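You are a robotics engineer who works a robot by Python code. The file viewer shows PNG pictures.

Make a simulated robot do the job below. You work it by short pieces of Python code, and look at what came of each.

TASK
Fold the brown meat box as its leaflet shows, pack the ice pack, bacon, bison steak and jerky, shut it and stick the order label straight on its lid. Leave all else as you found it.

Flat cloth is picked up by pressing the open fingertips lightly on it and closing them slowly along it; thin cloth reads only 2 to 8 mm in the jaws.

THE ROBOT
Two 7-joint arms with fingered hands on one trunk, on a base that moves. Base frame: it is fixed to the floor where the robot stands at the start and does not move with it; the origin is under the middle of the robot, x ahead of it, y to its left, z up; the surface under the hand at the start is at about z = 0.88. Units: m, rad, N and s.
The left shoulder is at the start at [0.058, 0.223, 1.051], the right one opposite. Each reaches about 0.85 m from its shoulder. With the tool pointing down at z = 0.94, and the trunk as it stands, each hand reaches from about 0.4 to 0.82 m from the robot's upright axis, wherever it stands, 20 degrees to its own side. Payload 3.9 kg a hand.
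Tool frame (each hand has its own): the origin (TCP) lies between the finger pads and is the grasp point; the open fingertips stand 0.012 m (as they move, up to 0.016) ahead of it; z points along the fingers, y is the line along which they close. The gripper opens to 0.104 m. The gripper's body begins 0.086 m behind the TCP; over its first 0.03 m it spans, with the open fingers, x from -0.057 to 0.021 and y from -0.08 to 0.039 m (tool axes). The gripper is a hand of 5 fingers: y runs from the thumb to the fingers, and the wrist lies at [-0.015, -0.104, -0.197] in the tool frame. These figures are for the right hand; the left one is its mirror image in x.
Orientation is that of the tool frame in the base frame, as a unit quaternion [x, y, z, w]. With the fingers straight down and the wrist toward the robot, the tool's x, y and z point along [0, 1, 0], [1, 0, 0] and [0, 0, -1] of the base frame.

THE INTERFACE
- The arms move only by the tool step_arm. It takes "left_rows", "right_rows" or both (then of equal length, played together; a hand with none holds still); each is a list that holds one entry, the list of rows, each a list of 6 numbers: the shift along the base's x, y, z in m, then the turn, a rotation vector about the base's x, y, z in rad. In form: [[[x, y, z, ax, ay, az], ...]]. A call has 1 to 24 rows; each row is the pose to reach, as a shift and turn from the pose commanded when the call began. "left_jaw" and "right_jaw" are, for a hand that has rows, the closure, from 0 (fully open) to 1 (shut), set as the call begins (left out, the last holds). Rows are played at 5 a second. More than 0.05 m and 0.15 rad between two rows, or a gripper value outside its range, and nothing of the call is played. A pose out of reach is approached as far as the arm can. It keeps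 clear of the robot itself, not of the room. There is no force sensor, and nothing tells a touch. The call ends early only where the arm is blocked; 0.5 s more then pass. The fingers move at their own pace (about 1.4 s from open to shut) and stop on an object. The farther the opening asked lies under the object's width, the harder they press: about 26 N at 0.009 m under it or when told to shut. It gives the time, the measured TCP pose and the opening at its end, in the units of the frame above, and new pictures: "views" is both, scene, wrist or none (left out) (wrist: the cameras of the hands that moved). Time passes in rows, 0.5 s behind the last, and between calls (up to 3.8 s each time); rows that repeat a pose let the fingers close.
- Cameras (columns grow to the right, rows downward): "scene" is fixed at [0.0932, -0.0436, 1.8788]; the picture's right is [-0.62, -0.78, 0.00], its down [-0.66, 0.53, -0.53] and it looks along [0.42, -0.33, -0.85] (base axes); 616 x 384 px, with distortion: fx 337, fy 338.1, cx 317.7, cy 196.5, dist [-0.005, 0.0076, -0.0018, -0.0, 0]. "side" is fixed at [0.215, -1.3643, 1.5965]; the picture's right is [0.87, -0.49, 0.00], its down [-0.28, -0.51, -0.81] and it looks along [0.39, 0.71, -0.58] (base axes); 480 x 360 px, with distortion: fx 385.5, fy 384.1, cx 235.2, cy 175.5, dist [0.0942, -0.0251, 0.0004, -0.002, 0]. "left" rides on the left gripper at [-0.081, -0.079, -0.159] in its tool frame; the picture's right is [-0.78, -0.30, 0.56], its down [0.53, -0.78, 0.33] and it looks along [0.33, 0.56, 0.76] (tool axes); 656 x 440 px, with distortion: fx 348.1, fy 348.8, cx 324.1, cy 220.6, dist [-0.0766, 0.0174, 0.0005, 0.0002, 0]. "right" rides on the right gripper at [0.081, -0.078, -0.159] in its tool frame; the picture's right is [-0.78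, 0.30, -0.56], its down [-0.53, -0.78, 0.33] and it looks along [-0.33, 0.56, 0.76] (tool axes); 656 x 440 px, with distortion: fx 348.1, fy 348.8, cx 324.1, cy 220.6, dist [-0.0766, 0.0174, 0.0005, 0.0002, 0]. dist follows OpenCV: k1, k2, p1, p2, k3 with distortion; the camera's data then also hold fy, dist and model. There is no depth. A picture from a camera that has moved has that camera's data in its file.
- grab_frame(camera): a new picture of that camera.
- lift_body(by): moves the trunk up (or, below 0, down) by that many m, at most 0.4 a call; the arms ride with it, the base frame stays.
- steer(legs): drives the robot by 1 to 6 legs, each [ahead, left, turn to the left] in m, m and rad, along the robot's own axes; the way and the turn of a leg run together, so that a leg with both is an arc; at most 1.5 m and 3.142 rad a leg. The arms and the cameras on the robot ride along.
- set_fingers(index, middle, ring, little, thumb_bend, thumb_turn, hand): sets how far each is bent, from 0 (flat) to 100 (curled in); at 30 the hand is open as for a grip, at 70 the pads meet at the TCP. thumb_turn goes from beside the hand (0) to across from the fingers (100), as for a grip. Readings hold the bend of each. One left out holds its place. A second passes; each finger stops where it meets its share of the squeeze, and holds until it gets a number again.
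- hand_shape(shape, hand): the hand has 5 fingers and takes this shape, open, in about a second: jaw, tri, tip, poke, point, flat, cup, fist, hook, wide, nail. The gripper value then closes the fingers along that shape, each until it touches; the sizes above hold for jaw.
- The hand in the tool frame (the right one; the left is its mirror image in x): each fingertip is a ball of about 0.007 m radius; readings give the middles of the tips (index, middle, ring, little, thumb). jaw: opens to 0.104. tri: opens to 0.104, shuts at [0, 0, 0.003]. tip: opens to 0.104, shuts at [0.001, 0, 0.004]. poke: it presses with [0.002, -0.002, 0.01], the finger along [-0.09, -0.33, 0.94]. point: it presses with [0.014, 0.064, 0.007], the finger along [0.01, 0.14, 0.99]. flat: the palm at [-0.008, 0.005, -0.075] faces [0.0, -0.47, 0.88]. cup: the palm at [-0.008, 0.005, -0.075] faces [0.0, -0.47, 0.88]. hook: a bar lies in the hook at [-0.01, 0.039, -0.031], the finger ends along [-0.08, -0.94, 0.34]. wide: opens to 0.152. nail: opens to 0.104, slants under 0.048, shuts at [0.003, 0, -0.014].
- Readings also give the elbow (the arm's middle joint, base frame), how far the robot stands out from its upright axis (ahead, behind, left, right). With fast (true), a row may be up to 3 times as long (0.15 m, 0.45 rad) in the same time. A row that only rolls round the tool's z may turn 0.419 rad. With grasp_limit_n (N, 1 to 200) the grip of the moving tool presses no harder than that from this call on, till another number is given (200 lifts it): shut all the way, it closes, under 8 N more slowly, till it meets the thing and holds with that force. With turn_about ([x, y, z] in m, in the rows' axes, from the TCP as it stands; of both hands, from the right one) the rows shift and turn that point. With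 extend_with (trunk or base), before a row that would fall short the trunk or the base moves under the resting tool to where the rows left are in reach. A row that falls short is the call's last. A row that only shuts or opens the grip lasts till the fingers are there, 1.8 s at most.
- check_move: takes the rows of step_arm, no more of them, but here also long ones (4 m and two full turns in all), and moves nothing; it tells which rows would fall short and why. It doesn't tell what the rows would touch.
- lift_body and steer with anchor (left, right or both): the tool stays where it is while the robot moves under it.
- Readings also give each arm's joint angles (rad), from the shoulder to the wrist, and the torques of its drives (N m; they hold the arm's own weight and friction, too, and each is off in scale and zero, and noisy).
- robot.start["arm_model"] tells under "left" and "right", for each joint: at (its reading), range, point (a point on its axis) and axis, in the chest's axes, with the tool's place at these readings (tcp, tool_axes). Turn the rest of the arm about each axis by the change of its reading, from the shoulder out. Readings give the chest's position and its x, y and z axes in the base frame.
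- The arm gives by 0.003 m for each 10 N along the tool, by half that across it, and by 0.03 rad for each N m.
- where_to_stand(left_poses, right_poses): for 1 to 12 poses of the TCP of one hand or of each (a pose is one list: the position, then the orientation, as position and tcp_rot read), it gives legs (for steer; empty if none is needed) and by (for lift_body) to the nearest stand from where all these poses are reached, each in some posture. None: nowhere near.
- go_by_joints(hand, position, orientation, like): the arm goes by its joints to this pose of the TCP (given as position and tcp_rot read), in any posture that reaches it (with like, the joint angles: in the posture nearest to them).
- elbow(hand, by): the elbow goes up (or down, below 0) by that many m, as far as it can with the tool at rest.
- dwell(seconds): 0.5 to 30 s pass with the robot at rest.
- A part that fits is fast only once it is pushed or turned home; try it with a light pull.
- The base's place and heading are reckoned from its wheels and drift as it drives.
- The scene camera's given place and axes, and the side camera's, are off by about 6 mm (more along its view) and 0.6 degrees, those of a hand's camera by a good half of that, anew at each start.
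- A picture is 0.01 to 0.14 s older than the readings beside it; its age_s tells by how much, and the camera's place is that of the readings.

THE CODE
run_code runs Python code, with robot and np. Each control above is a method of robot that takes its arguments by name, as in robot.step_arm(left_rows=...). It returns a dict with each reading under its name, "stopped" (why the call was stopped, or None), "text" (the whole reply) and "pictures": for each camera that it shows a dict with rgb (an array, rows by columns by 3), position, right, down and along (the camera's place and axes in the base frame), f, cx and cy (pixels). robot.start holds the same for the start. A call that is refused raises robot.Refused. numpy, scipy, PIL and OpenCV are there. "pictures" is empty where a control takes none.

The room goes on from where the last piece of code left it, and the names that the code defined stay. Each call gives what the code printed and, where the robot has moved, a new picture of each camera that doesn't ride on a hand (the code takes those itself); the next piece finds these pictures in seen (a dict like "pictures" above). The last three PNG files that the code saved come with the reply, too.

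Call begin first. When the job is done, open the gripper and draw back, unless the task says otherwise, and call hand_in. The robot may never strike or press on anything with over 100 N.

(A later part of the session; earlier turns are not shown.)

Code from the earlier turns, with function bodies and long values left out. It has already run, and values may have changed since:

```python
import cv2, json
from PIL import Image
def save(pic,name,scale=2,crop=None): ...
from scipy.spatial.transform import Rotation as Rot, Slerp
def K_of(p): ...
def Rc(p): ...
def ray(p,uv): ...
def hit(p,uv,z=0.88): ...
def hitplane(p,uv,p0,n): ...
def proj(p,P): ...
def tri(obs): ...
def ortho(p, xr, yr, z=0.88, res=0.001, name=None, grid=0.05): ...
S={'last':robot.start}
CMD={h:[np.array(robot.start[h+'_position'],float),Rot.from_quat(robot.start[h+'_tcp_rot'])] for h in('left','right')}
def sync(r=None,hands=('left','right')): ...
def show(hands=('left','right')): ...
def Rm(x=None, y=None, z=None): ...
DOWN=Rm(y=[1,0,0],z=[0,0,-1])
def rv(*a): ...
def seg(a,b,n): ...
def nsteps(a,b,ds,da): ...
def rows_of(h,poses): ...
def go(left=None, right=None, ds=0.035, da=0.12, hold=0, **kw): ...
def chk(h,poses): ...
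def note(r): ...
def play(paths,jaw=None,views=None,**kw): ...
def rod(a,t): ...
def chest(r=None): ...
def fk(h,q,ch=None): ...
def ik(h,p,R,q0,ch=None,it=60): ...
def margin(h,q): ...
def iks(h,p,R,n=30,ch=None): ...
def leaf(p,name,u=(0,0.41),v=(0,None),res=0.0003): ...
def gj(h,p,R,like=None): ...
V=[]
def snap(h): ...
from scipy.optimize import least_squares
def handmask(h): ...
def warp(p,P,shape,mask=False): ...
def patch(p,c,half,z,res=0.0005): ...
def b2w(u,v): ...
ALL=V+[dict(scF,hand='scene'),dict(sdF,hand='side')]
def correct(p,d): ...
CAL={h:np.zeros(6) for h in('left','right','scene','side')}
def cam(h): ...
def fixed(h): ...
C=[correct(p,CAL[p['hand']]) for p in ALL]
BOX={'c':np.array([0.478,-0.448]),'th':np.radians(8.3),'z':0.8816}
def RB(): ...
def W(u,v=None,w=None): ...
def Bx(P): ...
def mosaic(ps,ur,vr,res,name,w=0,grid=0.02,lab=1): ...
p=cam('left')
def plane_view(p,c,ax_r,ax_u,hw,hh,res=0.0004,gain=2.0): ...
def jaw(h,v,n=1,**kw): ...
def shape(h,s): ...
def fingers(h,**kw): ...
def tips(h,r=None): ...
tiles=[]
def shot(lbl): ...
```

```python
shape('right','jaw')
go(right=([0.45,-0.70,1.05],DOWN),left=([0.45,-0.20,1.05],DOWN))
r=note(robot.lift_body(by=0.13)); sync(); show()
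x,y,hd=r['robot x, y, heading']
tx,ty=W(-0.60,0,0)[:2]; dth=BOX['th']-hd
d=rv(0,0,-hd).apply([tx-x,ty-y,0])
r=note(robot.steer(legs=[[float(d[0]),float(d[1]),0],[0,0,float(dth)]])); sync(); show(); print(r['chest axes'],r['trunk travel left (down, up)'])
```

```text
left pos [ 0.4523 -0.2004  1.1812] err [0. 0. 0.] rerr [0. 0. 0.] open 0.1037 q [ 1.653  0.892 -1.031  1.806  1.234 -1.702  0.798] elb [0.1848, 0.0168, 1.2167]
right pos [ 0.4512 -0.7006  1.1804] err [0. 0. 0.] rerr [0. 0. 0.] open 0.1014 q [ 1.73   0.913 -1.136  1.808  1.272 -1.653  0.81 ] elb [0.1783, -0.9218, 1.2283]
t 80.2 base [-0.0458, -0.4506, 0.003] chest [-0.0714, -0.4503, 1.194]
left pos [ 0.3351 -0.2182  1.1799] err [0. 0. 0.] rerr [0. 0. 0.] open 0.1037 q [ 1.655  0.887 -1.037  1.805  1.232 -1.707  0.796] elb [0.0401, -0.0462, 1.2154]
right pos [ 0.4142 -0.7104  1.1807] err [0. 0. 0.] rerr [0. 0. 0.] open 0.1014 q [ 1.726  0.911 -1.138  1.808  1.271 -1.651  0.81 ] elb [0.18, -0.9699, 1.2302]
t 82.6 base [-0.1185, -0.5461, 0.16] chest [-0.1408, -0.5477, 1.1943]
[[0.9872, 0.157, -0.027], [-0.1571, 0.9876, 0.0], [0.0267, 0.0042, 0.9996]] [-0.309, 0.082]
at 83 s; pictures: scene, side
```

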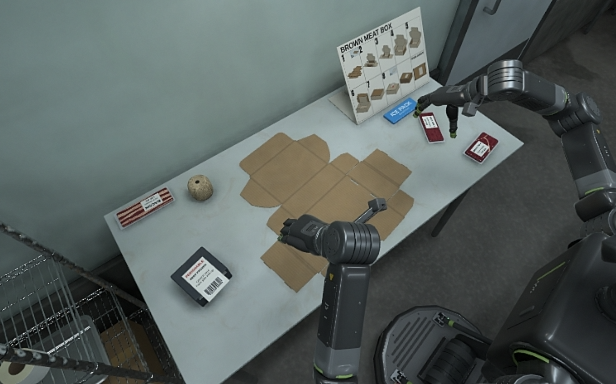

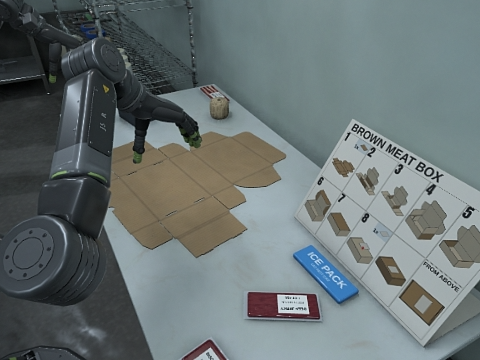

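```python
PAN={} # name:(parent,hinge point(u,v),outward dir,polygon) mm
PAN['base']=(None,None,None,[(-86.5,-125.5),(86.5,-125.5),(86.5,125.5),(-86.5,125.5)])
PAN['F']=('base',(-86.5,0),(-1,0),[(-86.5,-126),(-169.5,-126),(-169.5,-11),(-162,-8),(-159,0),(-162,8),(-169.5,11),(-169.5,126),(-86.5,126)])
PAN['B']=('base',(86.5,0),(1,0),[(86.5,-126),(169.5,-126),(169.5,126),(86.5,126)])
PAN['lid']=('B',(169.5,0),(1,0),[(169.5,-117),(338.5,-117),(338.5,117),(169.5,117)])
PAN['T']=('lid',(338.5,0),(1,0),[(338.5,-111),(398,-111),(410,-106),(416,-93),(416,93),(410,106),(398,111),(338.5,111)])
for s,n in((1,'L'),(-1,'R')):
    m=lambda L:[(a,s*b) for a,b in L]
    PAN['cF'+n]=('F',(0,s*126),(0,s),m([(-89.5,126),(-89.5,204),(-94,208),(-152,208),(-164,184),(-167.5,126)]))
    PAN['cB'+n]=('B',(0,s*126),(0,s),m([(89.5,126),(89.5,204),(94,208),(152,208),(164,184),(167.5,126)]))
    PAN['S'+n]=('base',(0,s*126),(0,s),m([(-88,126),(-88,211),(88,211),(88,126)]))
    PAN['r'+n]=('S'+n,(0,s*211),(0,s),m([(-85,211),(-85,217),(85,217),(85,211)]))
    PAN['I'+n]=('r'+n,(0,s*217),(0,s),m([(-84,217),(-81,300),(81,300),(84,217)]))
    PAN['D'+n]=('lid',(0,s*117),(0,s),m([(172,117),(176,132),(188,149),(210,170),(243,191),(307,191),(332,117)]))
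ANG={k:0. for k in PAN if k!='base'}
def panT(k,A):
    par,hp,od,_=PAN[k]
    if par is None: return np.eye(3),np.zeros(3)
    R,t=panT(par,A); ax=np.cross([od[0],od[1],0],[0,0,1.]);Ri=rod(ax,np.radians(A[k]));p=np.r_[hp,0]/1000
    return R@Ri,t+R@(p-Ri@p)
def PP(k,u,v,w=0,A=None,**kw):
    # point of panel k (flat coordinates, mm) in box frame (m)
    A=dict(A or ANG,**kw);R,t=panT(k,A);return R@np.array([u,v,w])/1000+t
def polys(A=None):
    A=A or ANG;out={}
    for k in PAN:
        R,t=panT(k,A);P=np.c_[np.array(PAN[k][3]),np.zeros(len(PAN[k][3]))]/1000
        out[k]=W(P@R.T+t)
    return out
def overlay(p,scale=1.5,A=None,crop=None,name=None,gain=1.3,pts=None,draw=True):
    im=p['rgb'];x0=y0=0
    if crop: x0,y0,x1,y1=crop; im=im[y0:y1,x0:x1]
    im=cv2.resize(np.ascontiguousarray(im),None,fx=scale,fy=scale,interpolation=cv2.INTER_CUBIC)
    im=(255*(im/255.)**(1/gain)).astype(np.uint8)
    f=lambda uv:((uv+0.5-[x0,y0])*scale-0.5)
    if draw:
      for k,P in polys(A).items():
        for a,b in zip(P,np.roll(P,-1,0)):
            n=max(2,int(np.linalg.norm(a-b)/0.006));uv=f(proj(p,a+(b-a)*np.linspace(0,1,n)[:,None]))
            for q in uv:
                if np.isfinite(q).all() and abs(q).max()<5000: cv2.circle(im,(int(round(q[0])),int(round(q[1]))),1,(255,0,0) if k!='base' else (0,0,255),-1)
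    if pts is not None:
        for q in f(proj(p,pts)):
            if np.isfinite(q).all(): cv2.circle(im,(int(q[0]),int(q[1])),3,(0,255,255),1)
    if name: Image.fromarray(im).save(name)
    return im
def RW(R): return RB()*R
def O(yaw=0,pit=0,roll=0):
    # box-frame orientation: DOWN, rolled about its y, pitched (+: fingers swing forward), yawed; degrees
    return RB()*rv(0,0,np.radians(yaw))*rv(0,-np.radians(pit),0)*rv(np.radians(roll),0,0)*DOWN
go(left=(W(-0.08,0.2,0.17),O(-15,-5)),right=(W(-0.08,-0.2,0.17),O(15,-5)),hold=1); show()
pL=cam('left');pR=cam('right');overlay(pL,name='l.png');_=overlay(pR,name='r.png')
```

```text
left pos [ 0.3664 -0.2631  1.051 ] err [ 0.0002 -0.0009 -0.0006] rerr [-0.0043  0.0008  0.0017] open 0.1037 q [ 1.431  0.827 -1.134  1.77   1.19  -1.443  0.618] elb [0.0581, -0.0566, 1.1622]
right pos [ 0.4294 -0.6573  1.0525] err [-0.0005 -0.0002  0.0009] rerr [0.0019 0.0043 0.002 ] open 0.1014 q [ 1.51   0.841 -1.241  1.766  1.232 -1.389  0.634] elb [0.1995, -0.9525, 1.1798]
t 85.0 base [-0.1185, -0.5461, 0.16] chest [-0.1407, -0.5467, 1.1926]
at 85 s; pictures: scene, side, l.png, r.png
```

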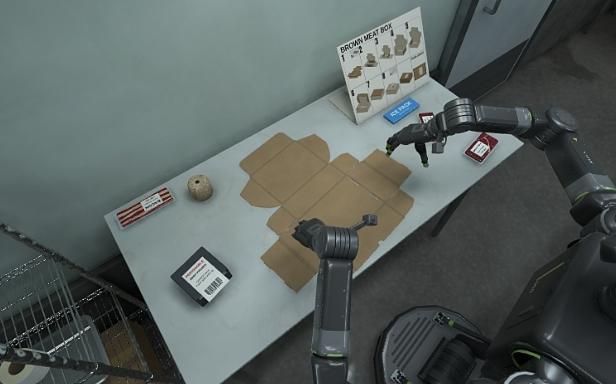

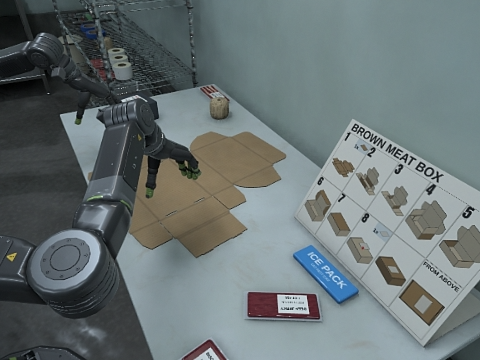

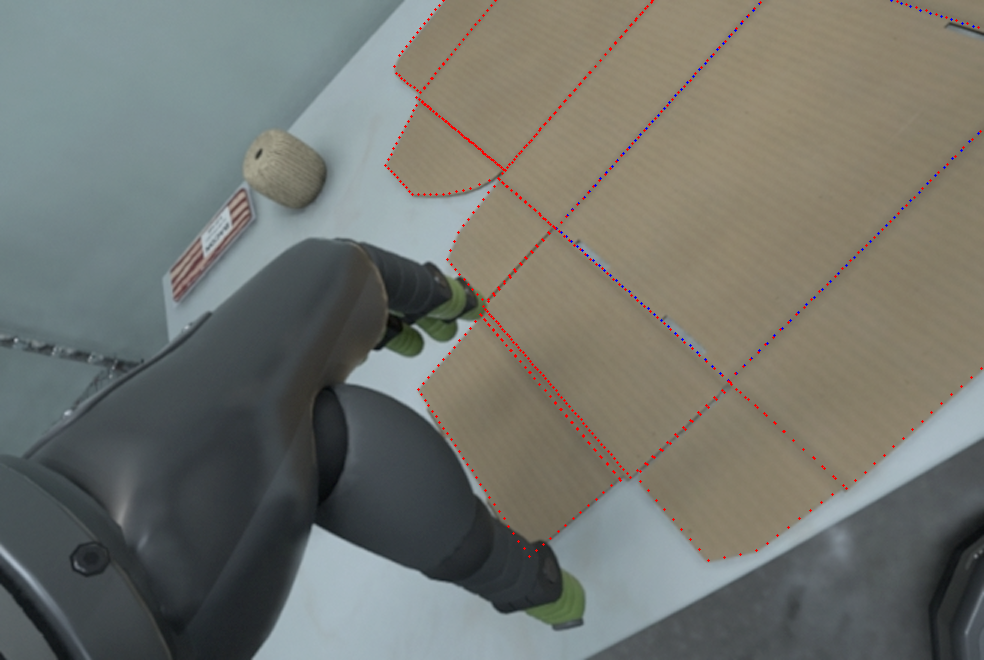

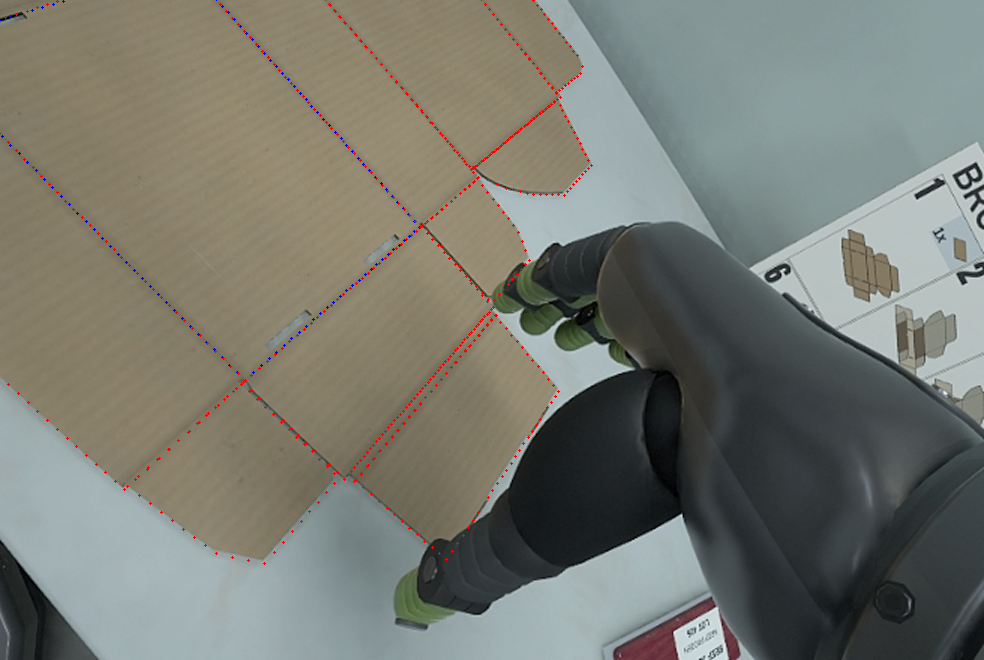

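```python
def tipT(h,i): return np.array(S['last'][h+'_fingertips'][i])
def at(h,i,P,R,off=None):
    # TCP pose that puts fingertip i (or tool point off) at world P
    o=tipT(h,i) if off is None else np.array(off); return (np.array(P)-R.apply(o),R)
def probe(h,d,n,hold=1):
    for k in range(n):
        r=go(**{h:(CMD[h][0]+np.array(d),None)},hold=hold)
        t=Bx(tips(h))*1000
        print('cmd',(Bx(CMD[h][0])*1000).round(1),'err',((np.array(r[h+'_position'])-CMD[h][0])*1000).round(1),'tipw',t[:,2].round(1),'tq',r[h+'_joint torques'])
        if r['bad']:break
go(right=(W(-0.15,-0.22,0.12),O(0,4)),left=(W(0.01,0.06,0.04),O(-55,0)),jaw={'left':0.3},hold=2); show()
go(left=(W(0.01,0.06,0.018),None))
probe('left',[0,0,-0.002],7)
```

```text
left pos [ 0.4775 -0.3862  0.9224] err [ 0.0001 -0.0001  0.0008] rerr [ 0.0048  0.0041 -0.0036] open 0.073 q [ 1.264  0.368 -1.159  1.101  1.377 -1.063 -0.361] elb [0.1394, -0.1732, 1.0974]
right pos [ 0.364  -0.69    1.0025] err [ 0.0001 -0.002   0.0009] rerr [0.0036 0.0062 0.0062] open 0.1014 q [ 1.342  1.058 -1.271  2.215  0.874 -1.393  1.143] elb [0.1466, -1.0064, 1.1558]
t 88.1 base [-0.1185, -0.5461, 0.16] chest [-0.1395, -0.5484, 1.1933]
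cmd [10. 60. 16.] err [0.5 1.8 0.6] tipw [12.  12.8 16.3 30.1 13.7] tq [13.34, 0.35, 4.77, 1.19, 0.1, 1.17, -0.09]
cmd [10. 60. 14.] err [1.5 0.5 0.9] tipw [10.3 11.1 14.6 28.4 12. ] tq [13.63, -0.47, 4.64, 1.51, 0.04, 1.18, 0.0]
cmd [10. 60. 12.] err [0.8 1.7 1.7] tipw [ 9.2 10.  13.5 27.3 10.7] tq [12.29, -0.01, 4.08, 1.53, 0.14, 0.62, -0.05]
cmd [10. 60. 10.] err [ 0.5 -0.7  2.4] tipw [ 8.2  8.7 12.6 26.4  8.8] tq [11.28, 0.54, 3.55, 1.38, -0.01, 0.15, -0.01]
cmd [10. 60.  8.] err [ 0.6 -0.6  4.2] tipw [ 8.1  8.6 12.5 26.3  8.5] tq [10.81, -0.14, 2.59, 0.41, -0.03, -0.38, -0.1]
cmd [10. 60.  6.] err [ 0.9 -1.1  6.2] tipw [ 8.1  8.6 12.5 26.3  8.5] tq [9.31, 0.98, 2.17, 0.11, -0.33, -0.31, -0.15]
cmd [10. 60.  4.] err [ 1.8 -0.1  8.2] tipw [ 8.2  8.7 12.6 26.5  8.4] tq [8.46, 0.18, 1.52, -0.23, -0.33, -0.88, -0.06]
at 93 s; pictures: scene, side
```

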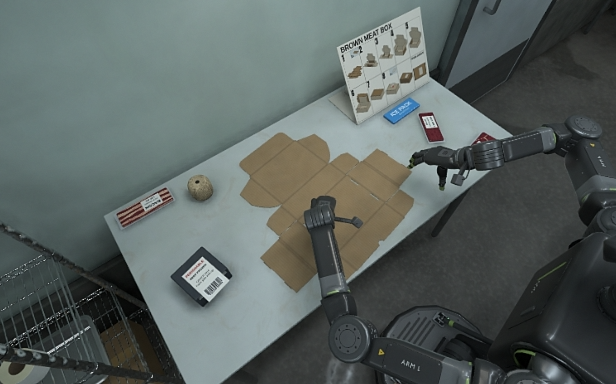

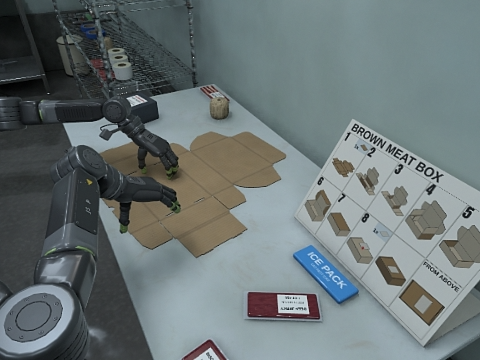

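```python
shape('right','nail'); jaw('right',0.55)
R=O(0,4)
go(right=at('right',4,W(-0.187,-0.095,0.05),R)); go(right=at('right',4,W(-0.187,-0.095,0.014),R),hold=1); show()
probe('right',[0,0,-0.002],6)
pL=cam('left');pR=cam('right');overlay(pL,name='l.png');_=overlay(pR,name='r.png')
```

```text
left pos [ 0.4791 -0.3859  0.8934] err [0.0017 0.0002 0.0078] rerr [-0.0041 -0.006  -0.0036] open 0.069 q [ 1.22   0.36  -1.176  1.068  1.379 -0.998 -0.398] elb [0.1363, -0.176, 1.085]
right pos [ 0.3384 -0.5671  0.885 ] err [-0.0009 -0.0006  0.001 ] rerr [-0.0028  0.0015 -0.0026] open 0.0445 q [ 1.148  0.648 -1.477  2.079  0.464 -1.478  1.44 ] elb [0.2074, -0.9035, 1.08]
t 99.0 base [-0.1185, -0.5461, 0.16] chest [-0.1432, -0.5484, 1.1944]
cmd [-155.   -96.1    0.4] err [-0.6  0.2  1. ] tipw [17.7 48.  55.8 62.6 13. ] tq [11.79, 1.73, 6.07, 2.88, -0.85, 0.12, 0.07]
cmd [-155.   -96.1   -1.6] err [-0.7 -0.4  0.9] tipw [15.7 45.9 53.7 60.4 10.9] tq [11.67, 1.57, 6.04, 2.94, -0.86, 0.15, 0.06]
cmd [-155.   -96.1   -3.6] err [ 1.2 -1.3  0.7] tipw [13.5 43.7 51.4 58.2  8.7] tq [11.66, 1.34, 6.07, 2.72, -0.89, 0.13, 0.03]
cmd [-155.   -96.1   -5.6] err [-1.  -1.1  0.4] tipw [11.2 41.4 49.1 55.9  6.4] tq [11.54, 0.82, 5.87, 2.67, -0.83, 0.11, 0.06]
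cmd [-155.   -96.1   -7.6] err [ 0.1 -1.4  1.7] tipw [10.4 40.7 48.5 55.3  6. ] tq [10.5, 1.93, 5.36, 2.5, -0.56, 0.06, -0.01]
cmd [-155.   -96.1   -9.6] err [ 0.5 -1.6  3.5] tipw [10.2 40.5 48.3 55.1  7.1] tq [9.08, 1.21, 3.94, 1.77, -0.17, 0.11, -0.03]
at 102 s; pictures: scene, side, l.png, r.png
```

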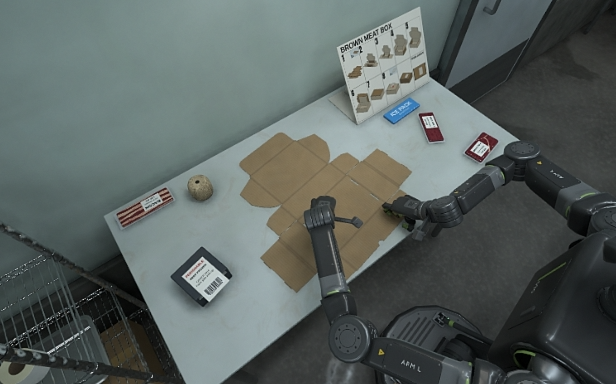

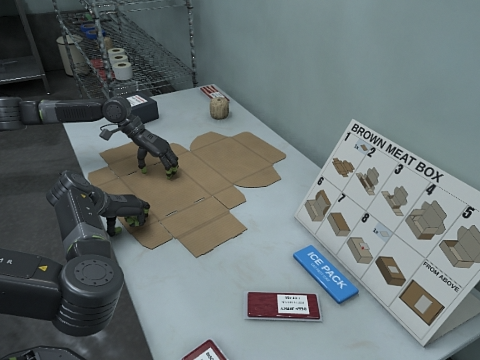

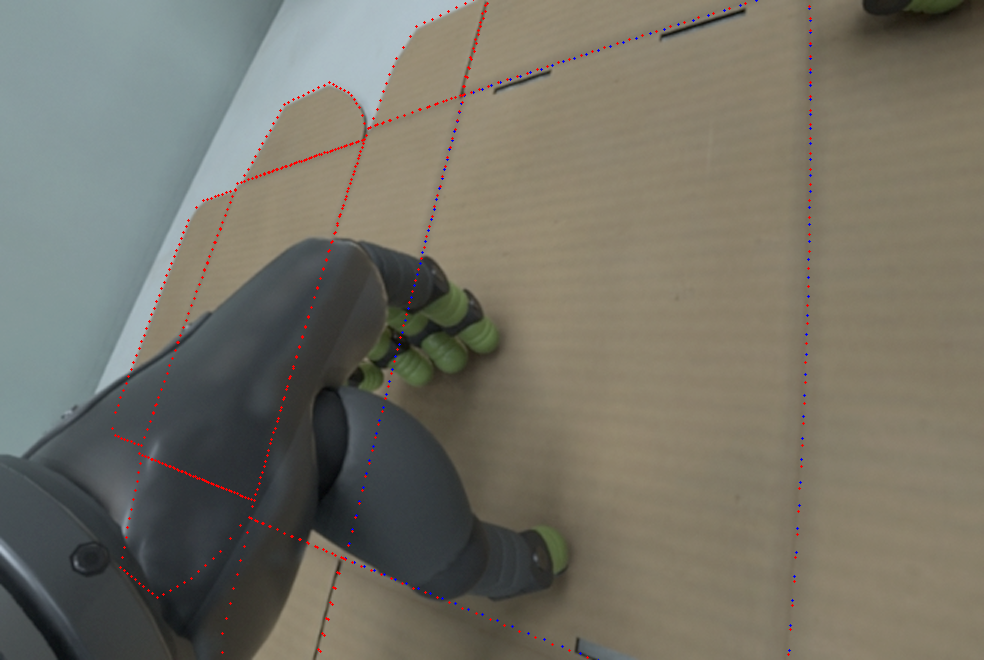

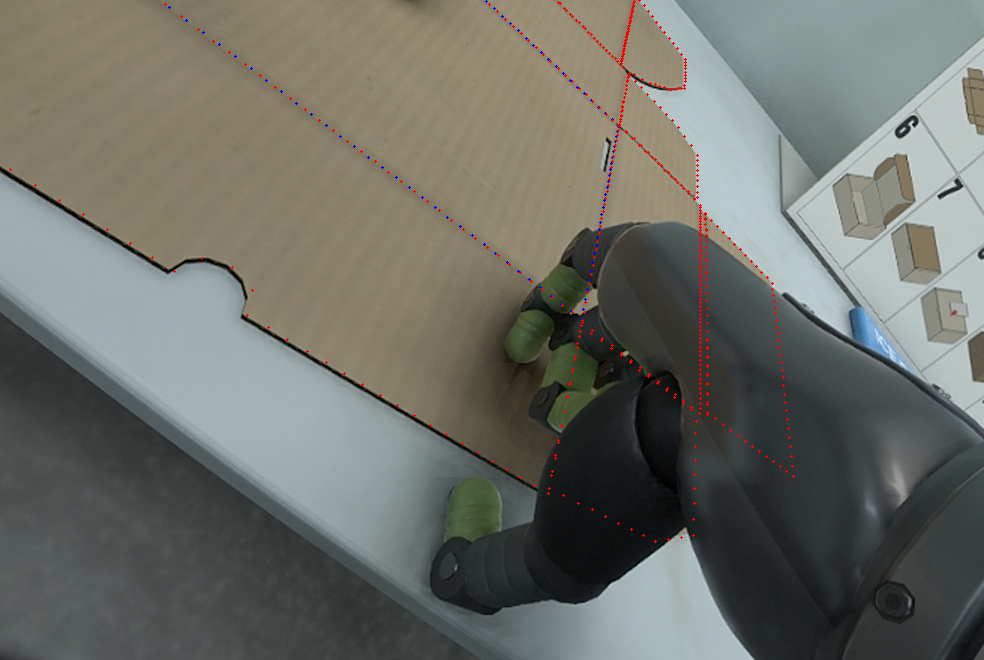

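```python
def dB(u=0,v=0,w=0): return RB().apply([u,v,w])
def probe(h,d,n,hold=1,i=4):
    for k in range(n):
        r=go(**{h:(CMD[h][0]+dB(*d),None)},hold=hold)
        t=Bx(tips(h))*1000
        print('cmd',(Bx(CMD[h][0])*1000).round(1),'err',(RB().inv().apply(np.array(r[h+'_position'])-CMD[h][0])*1000).round(1),'tip',t[i].round(1),'tq',r[h+'_joint torques'])
        if r['bad']:break
probe('right',[0,0,0.0015],1)
probe('right',[0.004,0,0],5)
pR=cam('right');_=overlay(pR,name='r.png')
```

```text
cmd [-155.   -96.1   -8.1] err [ 0.1 -1.5  2. ] tip [-186.4  -97.5    7.1] tq [9.86, 1.12, 4.31, 2.72, -0.22, 0.28, 0.06]
cmd [-151.   -96.1   -8.1] err [-1.1 -0.7  3.1] tip [-184.1  -96.     6.5] tq [10.7, 0.64, 4.59, 1.56, -0.44, 0.11, 0.02]
cmd [-147.   -96.1   -8.1] err [-0.1  0.1  2.4] tip [-180.   -94.2    6.2] tq [10.62, 1.87, 4.79, 1.8, -0.51, 0.21, -0.02]
cmd [-143.   -96.1   -8.1] err [-1.9  0.3  2. ] tip [-176.9  -94.3    5.5] tq [10.74, 1.48, 4.77, 1.29, -0.6, 0.0, -0.08]
cmd [-139.   -96.1   -8.1] err [-3.  -0.5  3.1] tip [-175.7  -95.9    6.8] tq [11.38, 1.85, 5.23, 0.49, -0.9, -0.02, -0.07]
cmd [-135.   -96.1   -8.1] err [-3.6 -1.2  1.5] tip [-172.2  -96.7    5.2] tq [11.46, 2.08, 5.74, 0.6, -1.51, 0.49, 0.17]
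at 106 s; pictures: scene, side, r.png
```

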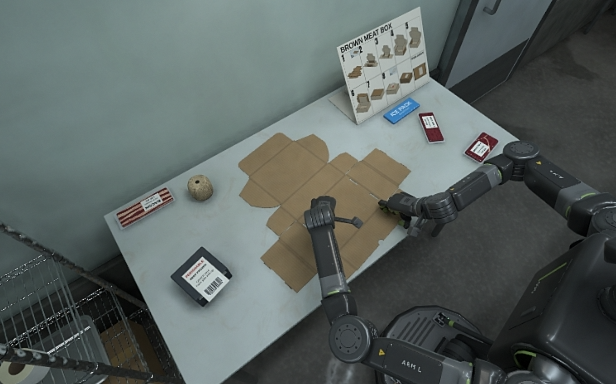

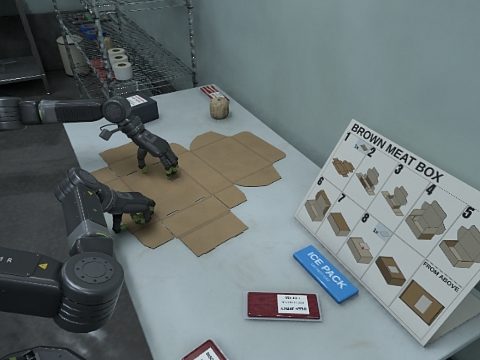

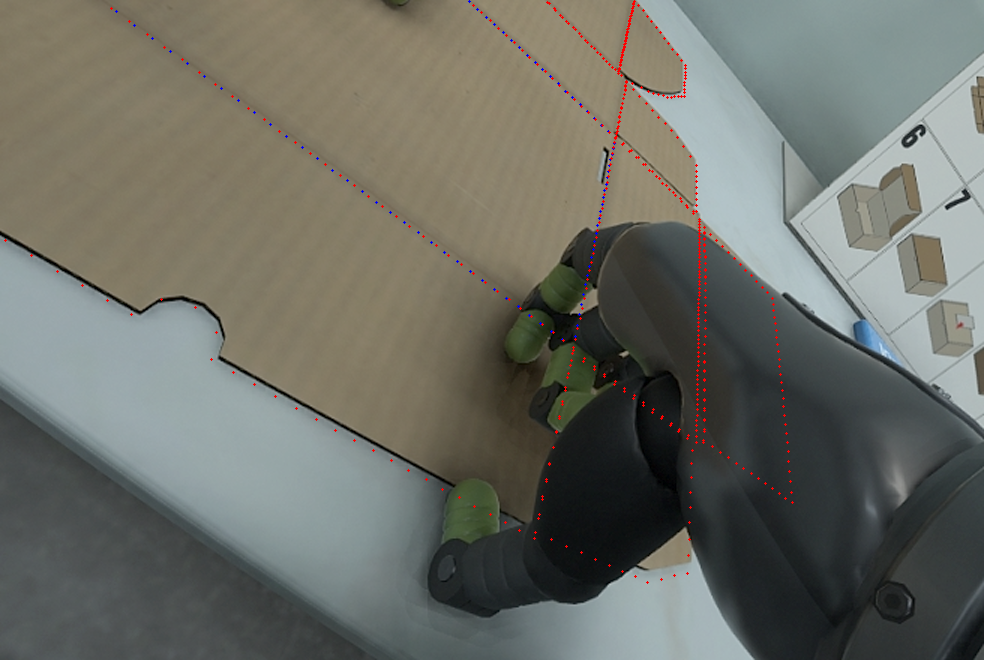

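```python
probe('right',[0.001,0,0.003],4)
pR=cam('right');_=overlay(pR,name='r.png',scale=3,crop=(150,180,500,440))
```

```text
cmd [-134.   -96.1   -5.1] err [-1.1 -2.3 -1.1] tip [-166.8  -97.2    6.3] tq [13.06, 1.16, 7.07, 1.67, -1.64, 0.49, 0.17]
cmd [-133.   -96.1   -2.1] err [-1.8 -1.8 -2.4] tip [-167.8  -96.3    7.6] tq [13.83, 0.91, 7.55, 2.49, -1.45, 0.27, 0.13]
cmd [-132.   -96.1    0.9] err [-2.5 -1.6 -2.3] tip [-167.5  -96.2   10.7] tq [14.44, 1.0, 7.72, 2.26, -1.49, 0.35, 0.1]
cmd [-131.   -96.1    3.9] err [-1.8 -2.4 -2.1] tip [-165.   -97.1   14.9] tq [14.84, 1.2, 8.18, 2.44, -1.49, 0.35, 0.08]
at 109 s; pictures: scene, side, r.png
```

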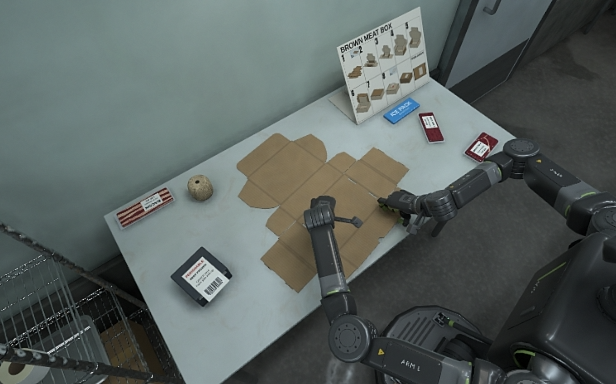

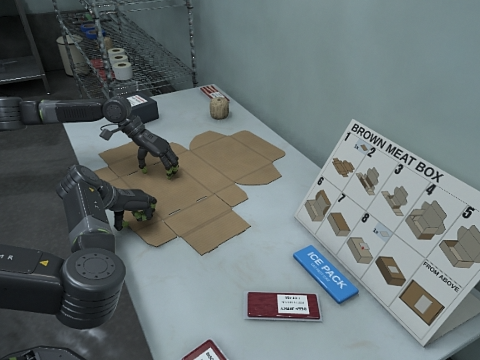

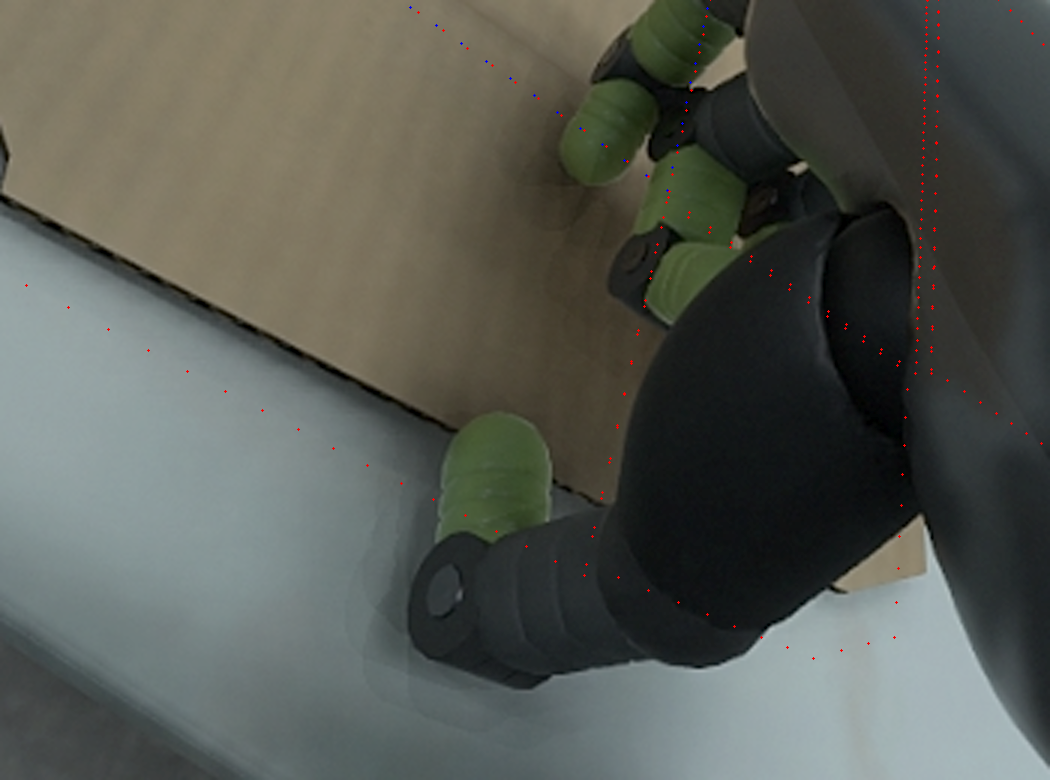

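```python
from matplotlib.path import Path as MPath
```

```text
Traceback (most recent call last):
  File "code23", line 2, in <module>
    from matplotlib.path import Path as MPath
ModuleNotFoundError: No module named 'matplotlib'
at 109 s; pictures: none, as the robot has not moved
```

```python
def inpoly(poly,q):
    poly=np.array(poly,float);x,y=q[:,0],q[:,1];ins=np.zeros(len(q),bool)
    for (a,b),(c,d) in zip(poly,np.roll(poly,-1,0)):
        if b==d: continue
        ins^=((b>y)!=(d>y))&(x<(c-a)*(y-b)/(d-b)+a)
    return ins
SAMP={}
for k,(par,hp,od,poly) in PAN.items():
    P=np.array(poly,float);L=[]
    if k=='base':
        for s in(1,-1):
            for u in(-58,-46,-34,34,46,58): L.append([u,s*122,1,0,2])
    else:
      for a,b in zip(P,np.roll(P,-1,0)):
        n=int(np.linalg.norm(b-a)/9)
        for t in (np.arange(n)+0.5)/max(n,1):
            q=a+(b-a)*t; hinge=abs((q-np.array(hp))@np.array(od))<0.5
            child=any(v[0]==k and abs((q-np.array(v[1]))@np.array(v[2]))<0.5 for v in PAN.values())
            if not child: L.append(np.r_[q,(b-a)/np.linalg.norm(b-a),hinge])
    SAMP[k]=np.array(L).reshape(-1,5)
TILT={'pitch':0.,'roll':0.,'dz':0.}
def state(): return dict(ANG,x=BOX['c'][0]*1000,y=BOX['c'][1]*1000,th=np.degrees(BOX['th']),**TILT)
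def frames(st):
    R0=(rv(0,0,np.radians(st['th']))*rv(np.radians(st['roll']),np.radians(st['pitch']),0)).as_matrix();t0=np.array([st['x']/1000,st['y']/1000,BOX['z']+st['dz']/1000]);F={}
    for k in PAN:
        R,t=panT(k,st);F[k]=(R0@R,R0@t+t0)
    return F
def polys(A=None):
    F=frames(dict(state(),**(A or {})))
    return {k:np.c_[np.array(PAN[k][3]),np.zeros(len(PAN[k][3]))]/1000@F[k][0].T+F[k][1] for k in PAN}
def sampts(F):
    P=[];T=[];H=[];N=[]
    for k,s in SAMP.items():
        if not len(s):continue
        R,t=F[k];P.append(s[:,:2]/1000@R[:,:2].T+t);T.append(s[:,2:4]@R[:,:2].T);H.append(s[:,4]);N+=[k]*len(s)
    return np.vstack(P),np.vstack(T),np.concatenate(H),np.array(N)
def visible(F,P,N,o):
    vis=np.ones(len(P),bool)
    for k,(R,t) in F.items():
        a=(o-t)@R;b=(P-t)@R;den=a[2]-b[:,2];den[np.abs(den)<1e-9]=1e-9;s=a[2]/den
        q=(a+(b-a)*s[:,None])[:,:2]*1000;dist=np.linalg.norm(b-a,axis=1)*(1-s)
        vis&=~((s>0)&(dist>0.006)&(N!=k)&inpoly(PAN[k][3],q))
    return vis
def fit(ps,free,init=None,ranges=(14,9,5,3,3),apply=True,only=None,verbose=True):
    st=dict(state(),**(init or {}));free=list(free);pre=[]
    for p in ps:
        f=p['rgb'].astype(np.float32);br=(f[...,0]-f[...,2])/(f[...,0]+f[...,2]+10);lum=np.log(f.mean(2)+8)
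        isb=((br>0.08)&(f[...,0]>f[...,1]*1.03)).astype(np.float32)
        rob=(((f.mean(2)<62)&(br<0.07))|((f[...,1]>f[...,0]*1.05)&(f[...,1]>f[...,2]*1.3))).astype(np.uint8)
        rob=cv2.dilate(cv2.morphologyEx(rob,cv2.MORPH_OPEN,np.ones((5,5))),np.ones((5,5)))
        pre.append((cv2.GaussianBlur(br,(0,0),0.8),cv2.GaussianBlur(lum,(0,0),0.8),cv2.dilate(isb,np.ones((5,5))),rob.astype(np.float32)))
    for rg in ranges:
        F=frames(st);P,T,H,N=sampts(F);obs=[]
        for p,(br,lum,isb,rob) in zip(ps,pre):
            uv=proj(p,P);tv=proj(p,P+T*0.002)-uv;hh,ww=br.shape
            ok=np.isfinite(uv).all(1)&np.isfinite(tv).all(1)&visible(F,P,N,np.array(p['position']))
            ok&=(np.nan_to_num(uv)>4).all(1)&(np.nan_to_num(uv)<[ww-5,hh-5]).all(1)
            if only: ok&=np.isin(N,only)
            idx=np.where(ok)[0]
            if not len(idx):continue
            uv=uv[idx];tv=tv[idx]/(np.linalg.norm(tv[idx],axis=1,keepdims=True)+1e-9);nv=np.c_[-tv[:,1],tv[:,0]]
            r_=rg if p['hand'] in('left','right') else max(2,rg//2)
            ss=np.arange(-r_-2,r_+2.01,0.5)
            def sm(I):
                o=0
                for dt in(-1.5,0,1.5):
                    q=(uv[:,None]+tv[:,None]*dt+nv[:,None]*ss[None,:,None]).astype(np.float32);o=o+cv2.remap(I,q[...,0],q[...,1],cv2.INTER_LINEAR,borderMode=cv2.BORDER_REPLICATE)
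                return o/3
            b,l,m,rb=sm(br),sm(lum),sm(isb),sm(rob)
            g=np.abs(b[:,6:-2]-b[:,2:-6])*4+np.abs(l[:,6:-2]-l[:,2:-6])*0.5+np.maximum(0,np.minimum(l[:,8:],l[:,:-8])-l[:,4:-4])*2
            sl=H[idx]==2; g[sl]=np.maximum(0,np.minimum(b[sl,8:],b[sl,:-8])-b[sl,4:-4])*4
            g=g*(m[:,4:-4]>0.5)*(rb[:,4:-4]<0.1)*(1-0.3*np.abs(ss[4:-4])/r_)
            j=g.argmax(1);gv=g.max(1);k=(gv>0.08)&(rb[:,len(ss)//2]<0.1)
            obs.append((p,idx[k],uv[k]+nv[k]*ss[4:-4][j[k],None],nv[k],np.sqrt(np.clip(gv[k]/0.3,0,1))*(1 if p['hand'] in('left','right') else 0.6)))
        x0=np.array([st[k] for k in free])
        def res(x):
            P=sampts(frames(dict(st,**dict(zip(free,x)))))[0]
            return np.r_[np.concatenate([np.nan_to_num(((proj(p,P[i])-t)*n).sum(1))*w for p,i,t,n,w in obs if len(i)]),(x-x0)*0.03]
        s=least_squares(res,x0,loss='cauchy',f_scale=max(1,rg/4),diff_step=None,max_nfev=15);st.update(zip(free,s.x))
    sd=np.sqrt(np.diag(np.linalg.pinv(s.jac.T@s.jac)))
    if verbose: print('fit n',len(s.fun),'med %.2f'%np.median(np.abs(s.fun)),' '.join('%s=%.1f(%.1f)'%(k,st[k],e) for k,e in zip(free,sd)))
    if apply: setst(**{k:st[k] for k in free})
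    return st
def setst(**kw):
    for k,v in kw.items():
        if k=='x':BOX['c']=np.array([v/1000,BOX['c'][1]])
        elif k=='y':BOX['c']=np.array([BOX['c'][0],v/1000])
        elif k=='th':BOX['th']=np.radians(v)
        elif k in TILT:TILT[k]=v
        else:ANG[k]=float(v)
def look():
    global pL,pR,pS,pD
    pL=cam('left');pR=cam('right');pS=cam('scene');pD=cam('side');return [pL,pR,pS,pD]
def quad(name='q.png',draw=True,**kw):
    a=overlay(pL,1.1,draw=draw,**kw);b=overlay(pR,1.1,draw=draw,**kw)
    def cr(p,w,h):
        c=proj(p,W(0.03,0,0.07))[0];H_,W_=p['rgb'].shape[:2];x0=int(np.clip(c[0]-w/2,0,W_-w));y0=int(np.clip(c[1]-h/2,0,H_-h));return (x0,y0,x0+w,y0+h)
    c=overlay(pS,3,crop=cr(pS,240,170),draw=draw,**kw);d=overlay(pD,3,crop=cr(pD,240,170),draw=draw,**kw)
    Image.fromarray(np.vstack([np.hstack([a[:,:720],b[:,:720]]),np.hstack([c,d])])).save(name)
ps=look();fit(ps,['x','y','th','F'],init={'th':11,'F':5});quad()
```

```text
fit n 1113 med 0.01 x=484.2(0.2) y=-443.9(0.3) th=10.7(0.1) F=1.6(0.4)
at 109 s; pictures: q.png
```

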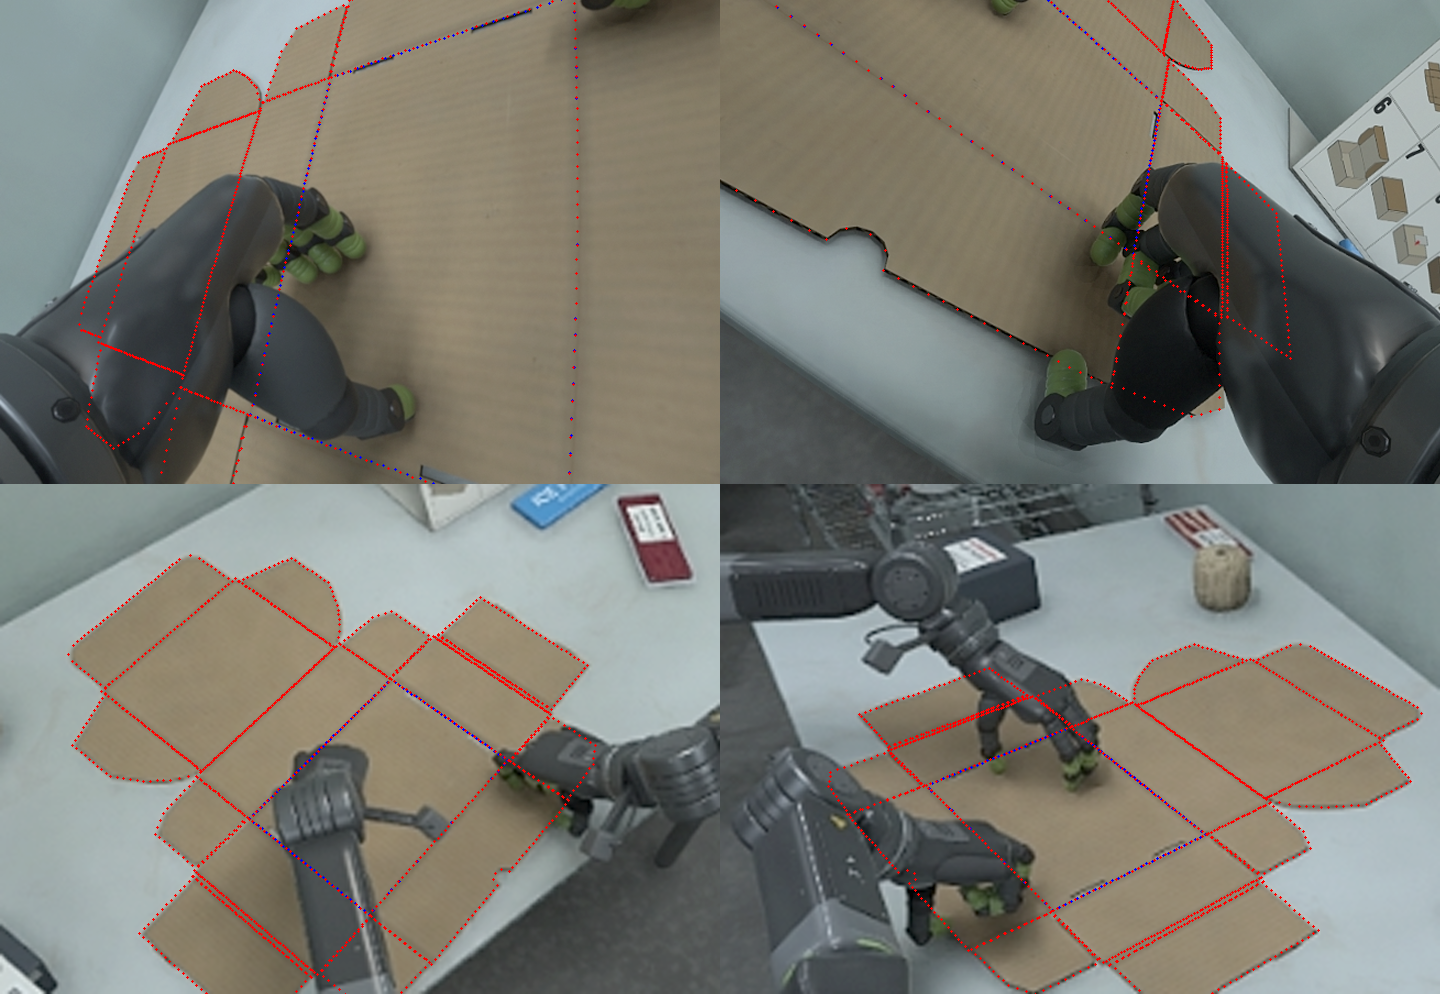

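```python
st=fit(ps,['x','y','th','F','pitch','roll','dz','B','SL','SR'],apply=False)
print(Bx(tips('right'))*1000); print(Bx(tips('left'))*1000); show()
print(S['last']['left_joint torques'])
```

```text
fit n 1115 med 0.01 x=483.7(0.3) y=-443.6(0.3) th=10.7(0.1) F=3.1(0.6) pitch=-0.4(0.1) roll=0.0(0.1) dz=0.0(0.3) B=-0.5(0.2) SL=0.2(0.6) SR=0.6(0.3)
[[-114.093   -95.8731   18.1462]
 [-150.7569 -104.9872   48.4062]
 [-154.7649 -120.969    56.199 ]
 [-155.8511 -131.9338   62.9757]
 [-175.1898  -94.1246   14.8955]]
[[ 23.0939  18.7265   8.6073]
 [ 38.899   27.6253   9.0767]
 [ 52.177   35.2563  12.2345]
 [ 66.5897  41.8173  26.1056]
 [-17.0773  93.904    9.1696]]
left pos [ 0.4787 -0.3866  0.8935] err [ 0.0013 -0.0005  0.0079] rerr [-0.0033 -0.0078 -0.0044] open 0.069 q [ 1.222  0.358 -1.178  1.066  1.375 -0.998 -0.396] elb [0.138, -0.1768, 1.0876]
right pos [ 0.3616 -0.5653  0.8834] err [-0.0014 -0.0027 -0.0021] rerr [-0.0013  0.0001 -0.001 ] open 0.0462 q [ 1.169  0.635 -1.473  2.     0.492 -1.426  1.401] elb [0.2126, -0.8972, 1.0818]
t 109.1 base [-0.1185, -0.5461, 0.16] chest [-0.1426, -0.5479, 1.1948]
[8.17, -0.15, 1.67, 0.15, -0.09, -1.02, -0.09]
at 109 s; pictures: none, as the robot has not moved
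```

```python
LOG=[]
_note=note
def note(r):
    LOG.append({k:r[k] for k in r if k not in('pictures','text')}); return _note(r)
def about(pose,c,axis,deg,turn=1.0):
    Rr=Rot.from_rotvec(np.array(axis)*np.radians(deg)); return [c+Rr.apply(pose[0]-c),Rot.from_rotvec(np.array(axis)*np.radians(deg)*turn)*pose[1]]
def stat(h,i=4):
    r=S['last'];t=Bx(tips(h))*1000
    print(h[0],'err',(RB().inv().apply(np.array(r[h+'_position'])-CMD[h][0])*1000).round(1),'tip',t[i].round(1),'tq',r[h+'_joint torques'])
oT=np.array([0.0015,-0.0307,-0.0139])
c=W(-0.0865,-0.095,0);P0=CMD['right'][0]+CMD['right'][1].apply(oT);R=CMD['right'][1]
for a in(5,10,15,20):
    P=c+Rot.from_rotvec(dB(0,1,0)*np.radians(a)).apply(P0-c)
    go(right=at('right',4,P,R,oT),hold=1);stat('right')
ps=look();fit(ps,['x','y','th','F','pitch'],init={'F':20});quad()
```

```text
r err [-0.3  0.7 -0.6] tip [-172.   -91.    23.8] tq [13.11, 0.54, 6.53, 2.65, -0.74, 0.05, 0.01]
r err [-1.3 -1.9  0.3] tip [-170.3  -94.1   30.4] tq [12.26, 1.43, 6.5, 2.93, -0.78, 0.0, 0.06]
r err [-1.4 -1.1 -0.7] tip [-167.4  -93.3   36.5] tq [13.27, 0.51, 6.75, 2.22, -0.73, 0.2, 0.01]
r err [-0.5 -0.1 -0.1] tip [-163.   -92.4   43.9] tq [13.37, 1.52, 6.68, 2.53, -0.68, 0.22, -0.01]
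fit n 1116 med 0.01 x=484.2(0.2) y=-443.8(0.3) th=10.8(0.1) F=-24.9(1.0) pitch=-0.0(0.0)
at 113 s; pictures: scene, side, q.png
```

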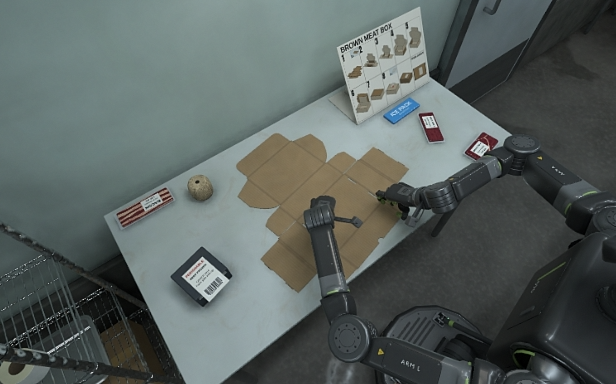

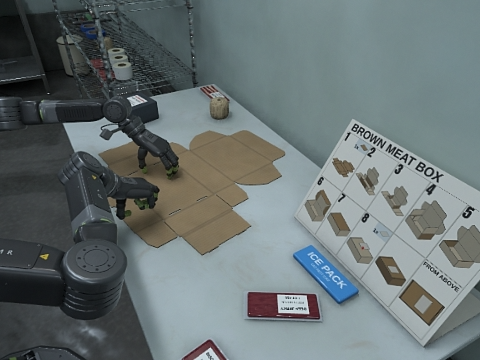

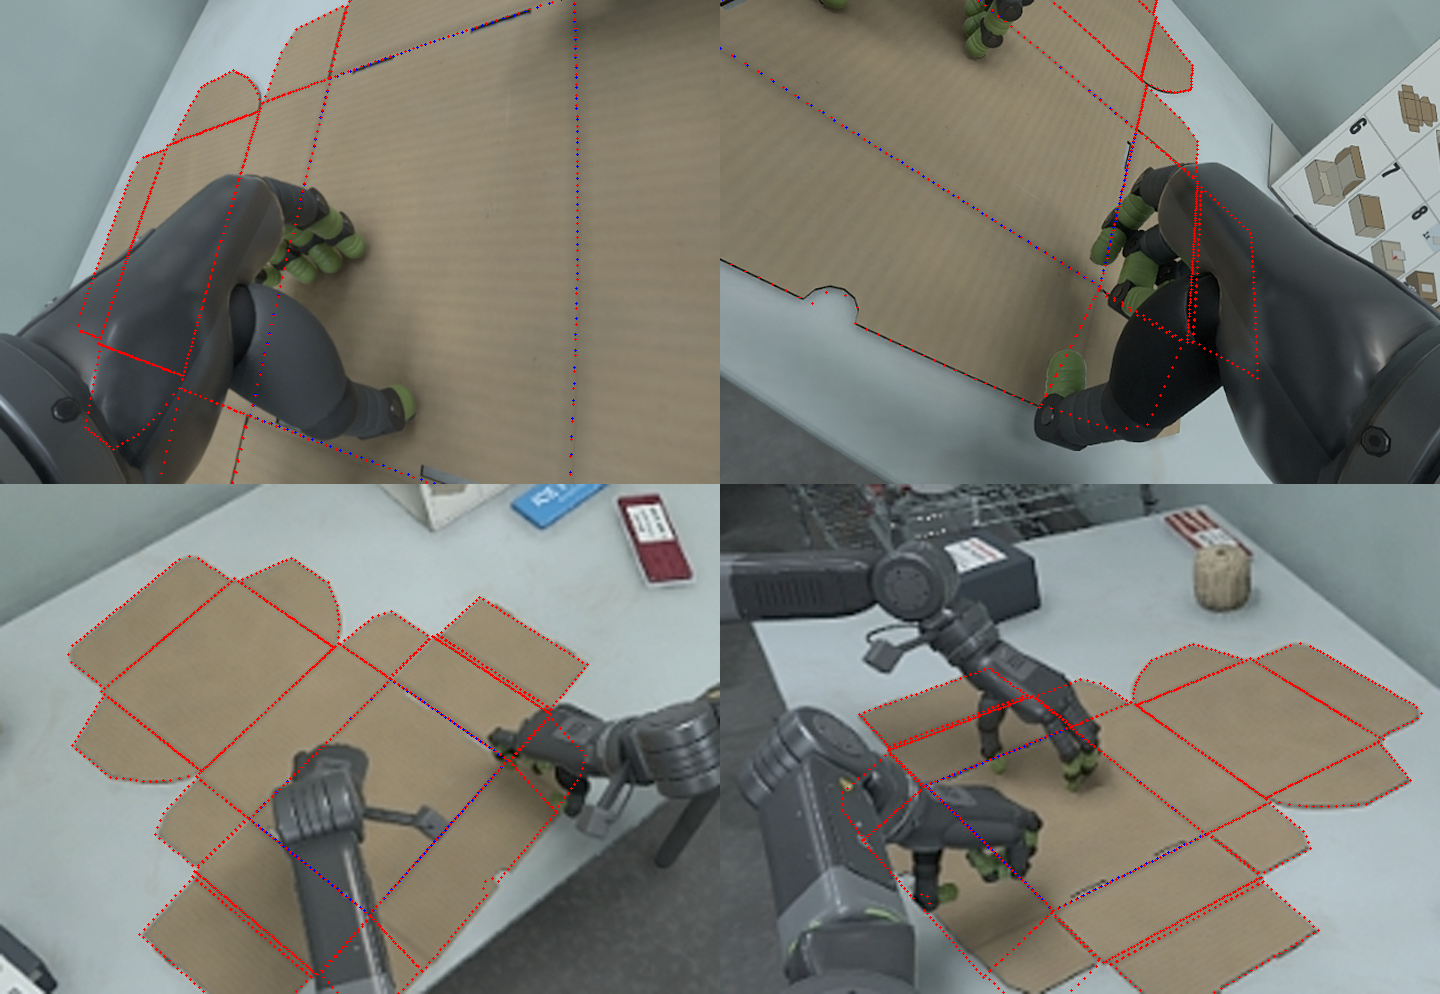

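```python
setst(F=0,pitch=0)
# table front edge from the right camera
print(hit(pR,[(0,262),(200,385)],z=0.880))
go(right=(CMD['right'][0]+dB(-0.07,-0.02,0.04),None))
p,R=CMD['left']; c=W(0,0,0); tr=rv(0,0,np.radians(-4))
go(left=(c+tr.apply(p-c)+[-0.072,-0.005,0],tr*R),ds=0.008,hold=1); stat('left')
ps=look();fit(ps,['x','y','th'],init={'x':484.2-70,'y':-448.8,'th':7},ranges=(25,14,9,5,3));quad()
```

```text
[[ 0.3004 -0.4411  0.88  ]
 [ 0.3056 -0.542   0.88  ]]
l err [2.8 0.2 8.8] tip [-78.5 103.9  11.1] tq [7.06, 1.03, 1.38, 0.5, 0.3, -1.68, -0.02]
fit n 584 med 0.31 x=400.8(0.1) y=-459.0(0.3) th=11.1(0.1)
at 116 s; pictures: scene, side, q.png
```

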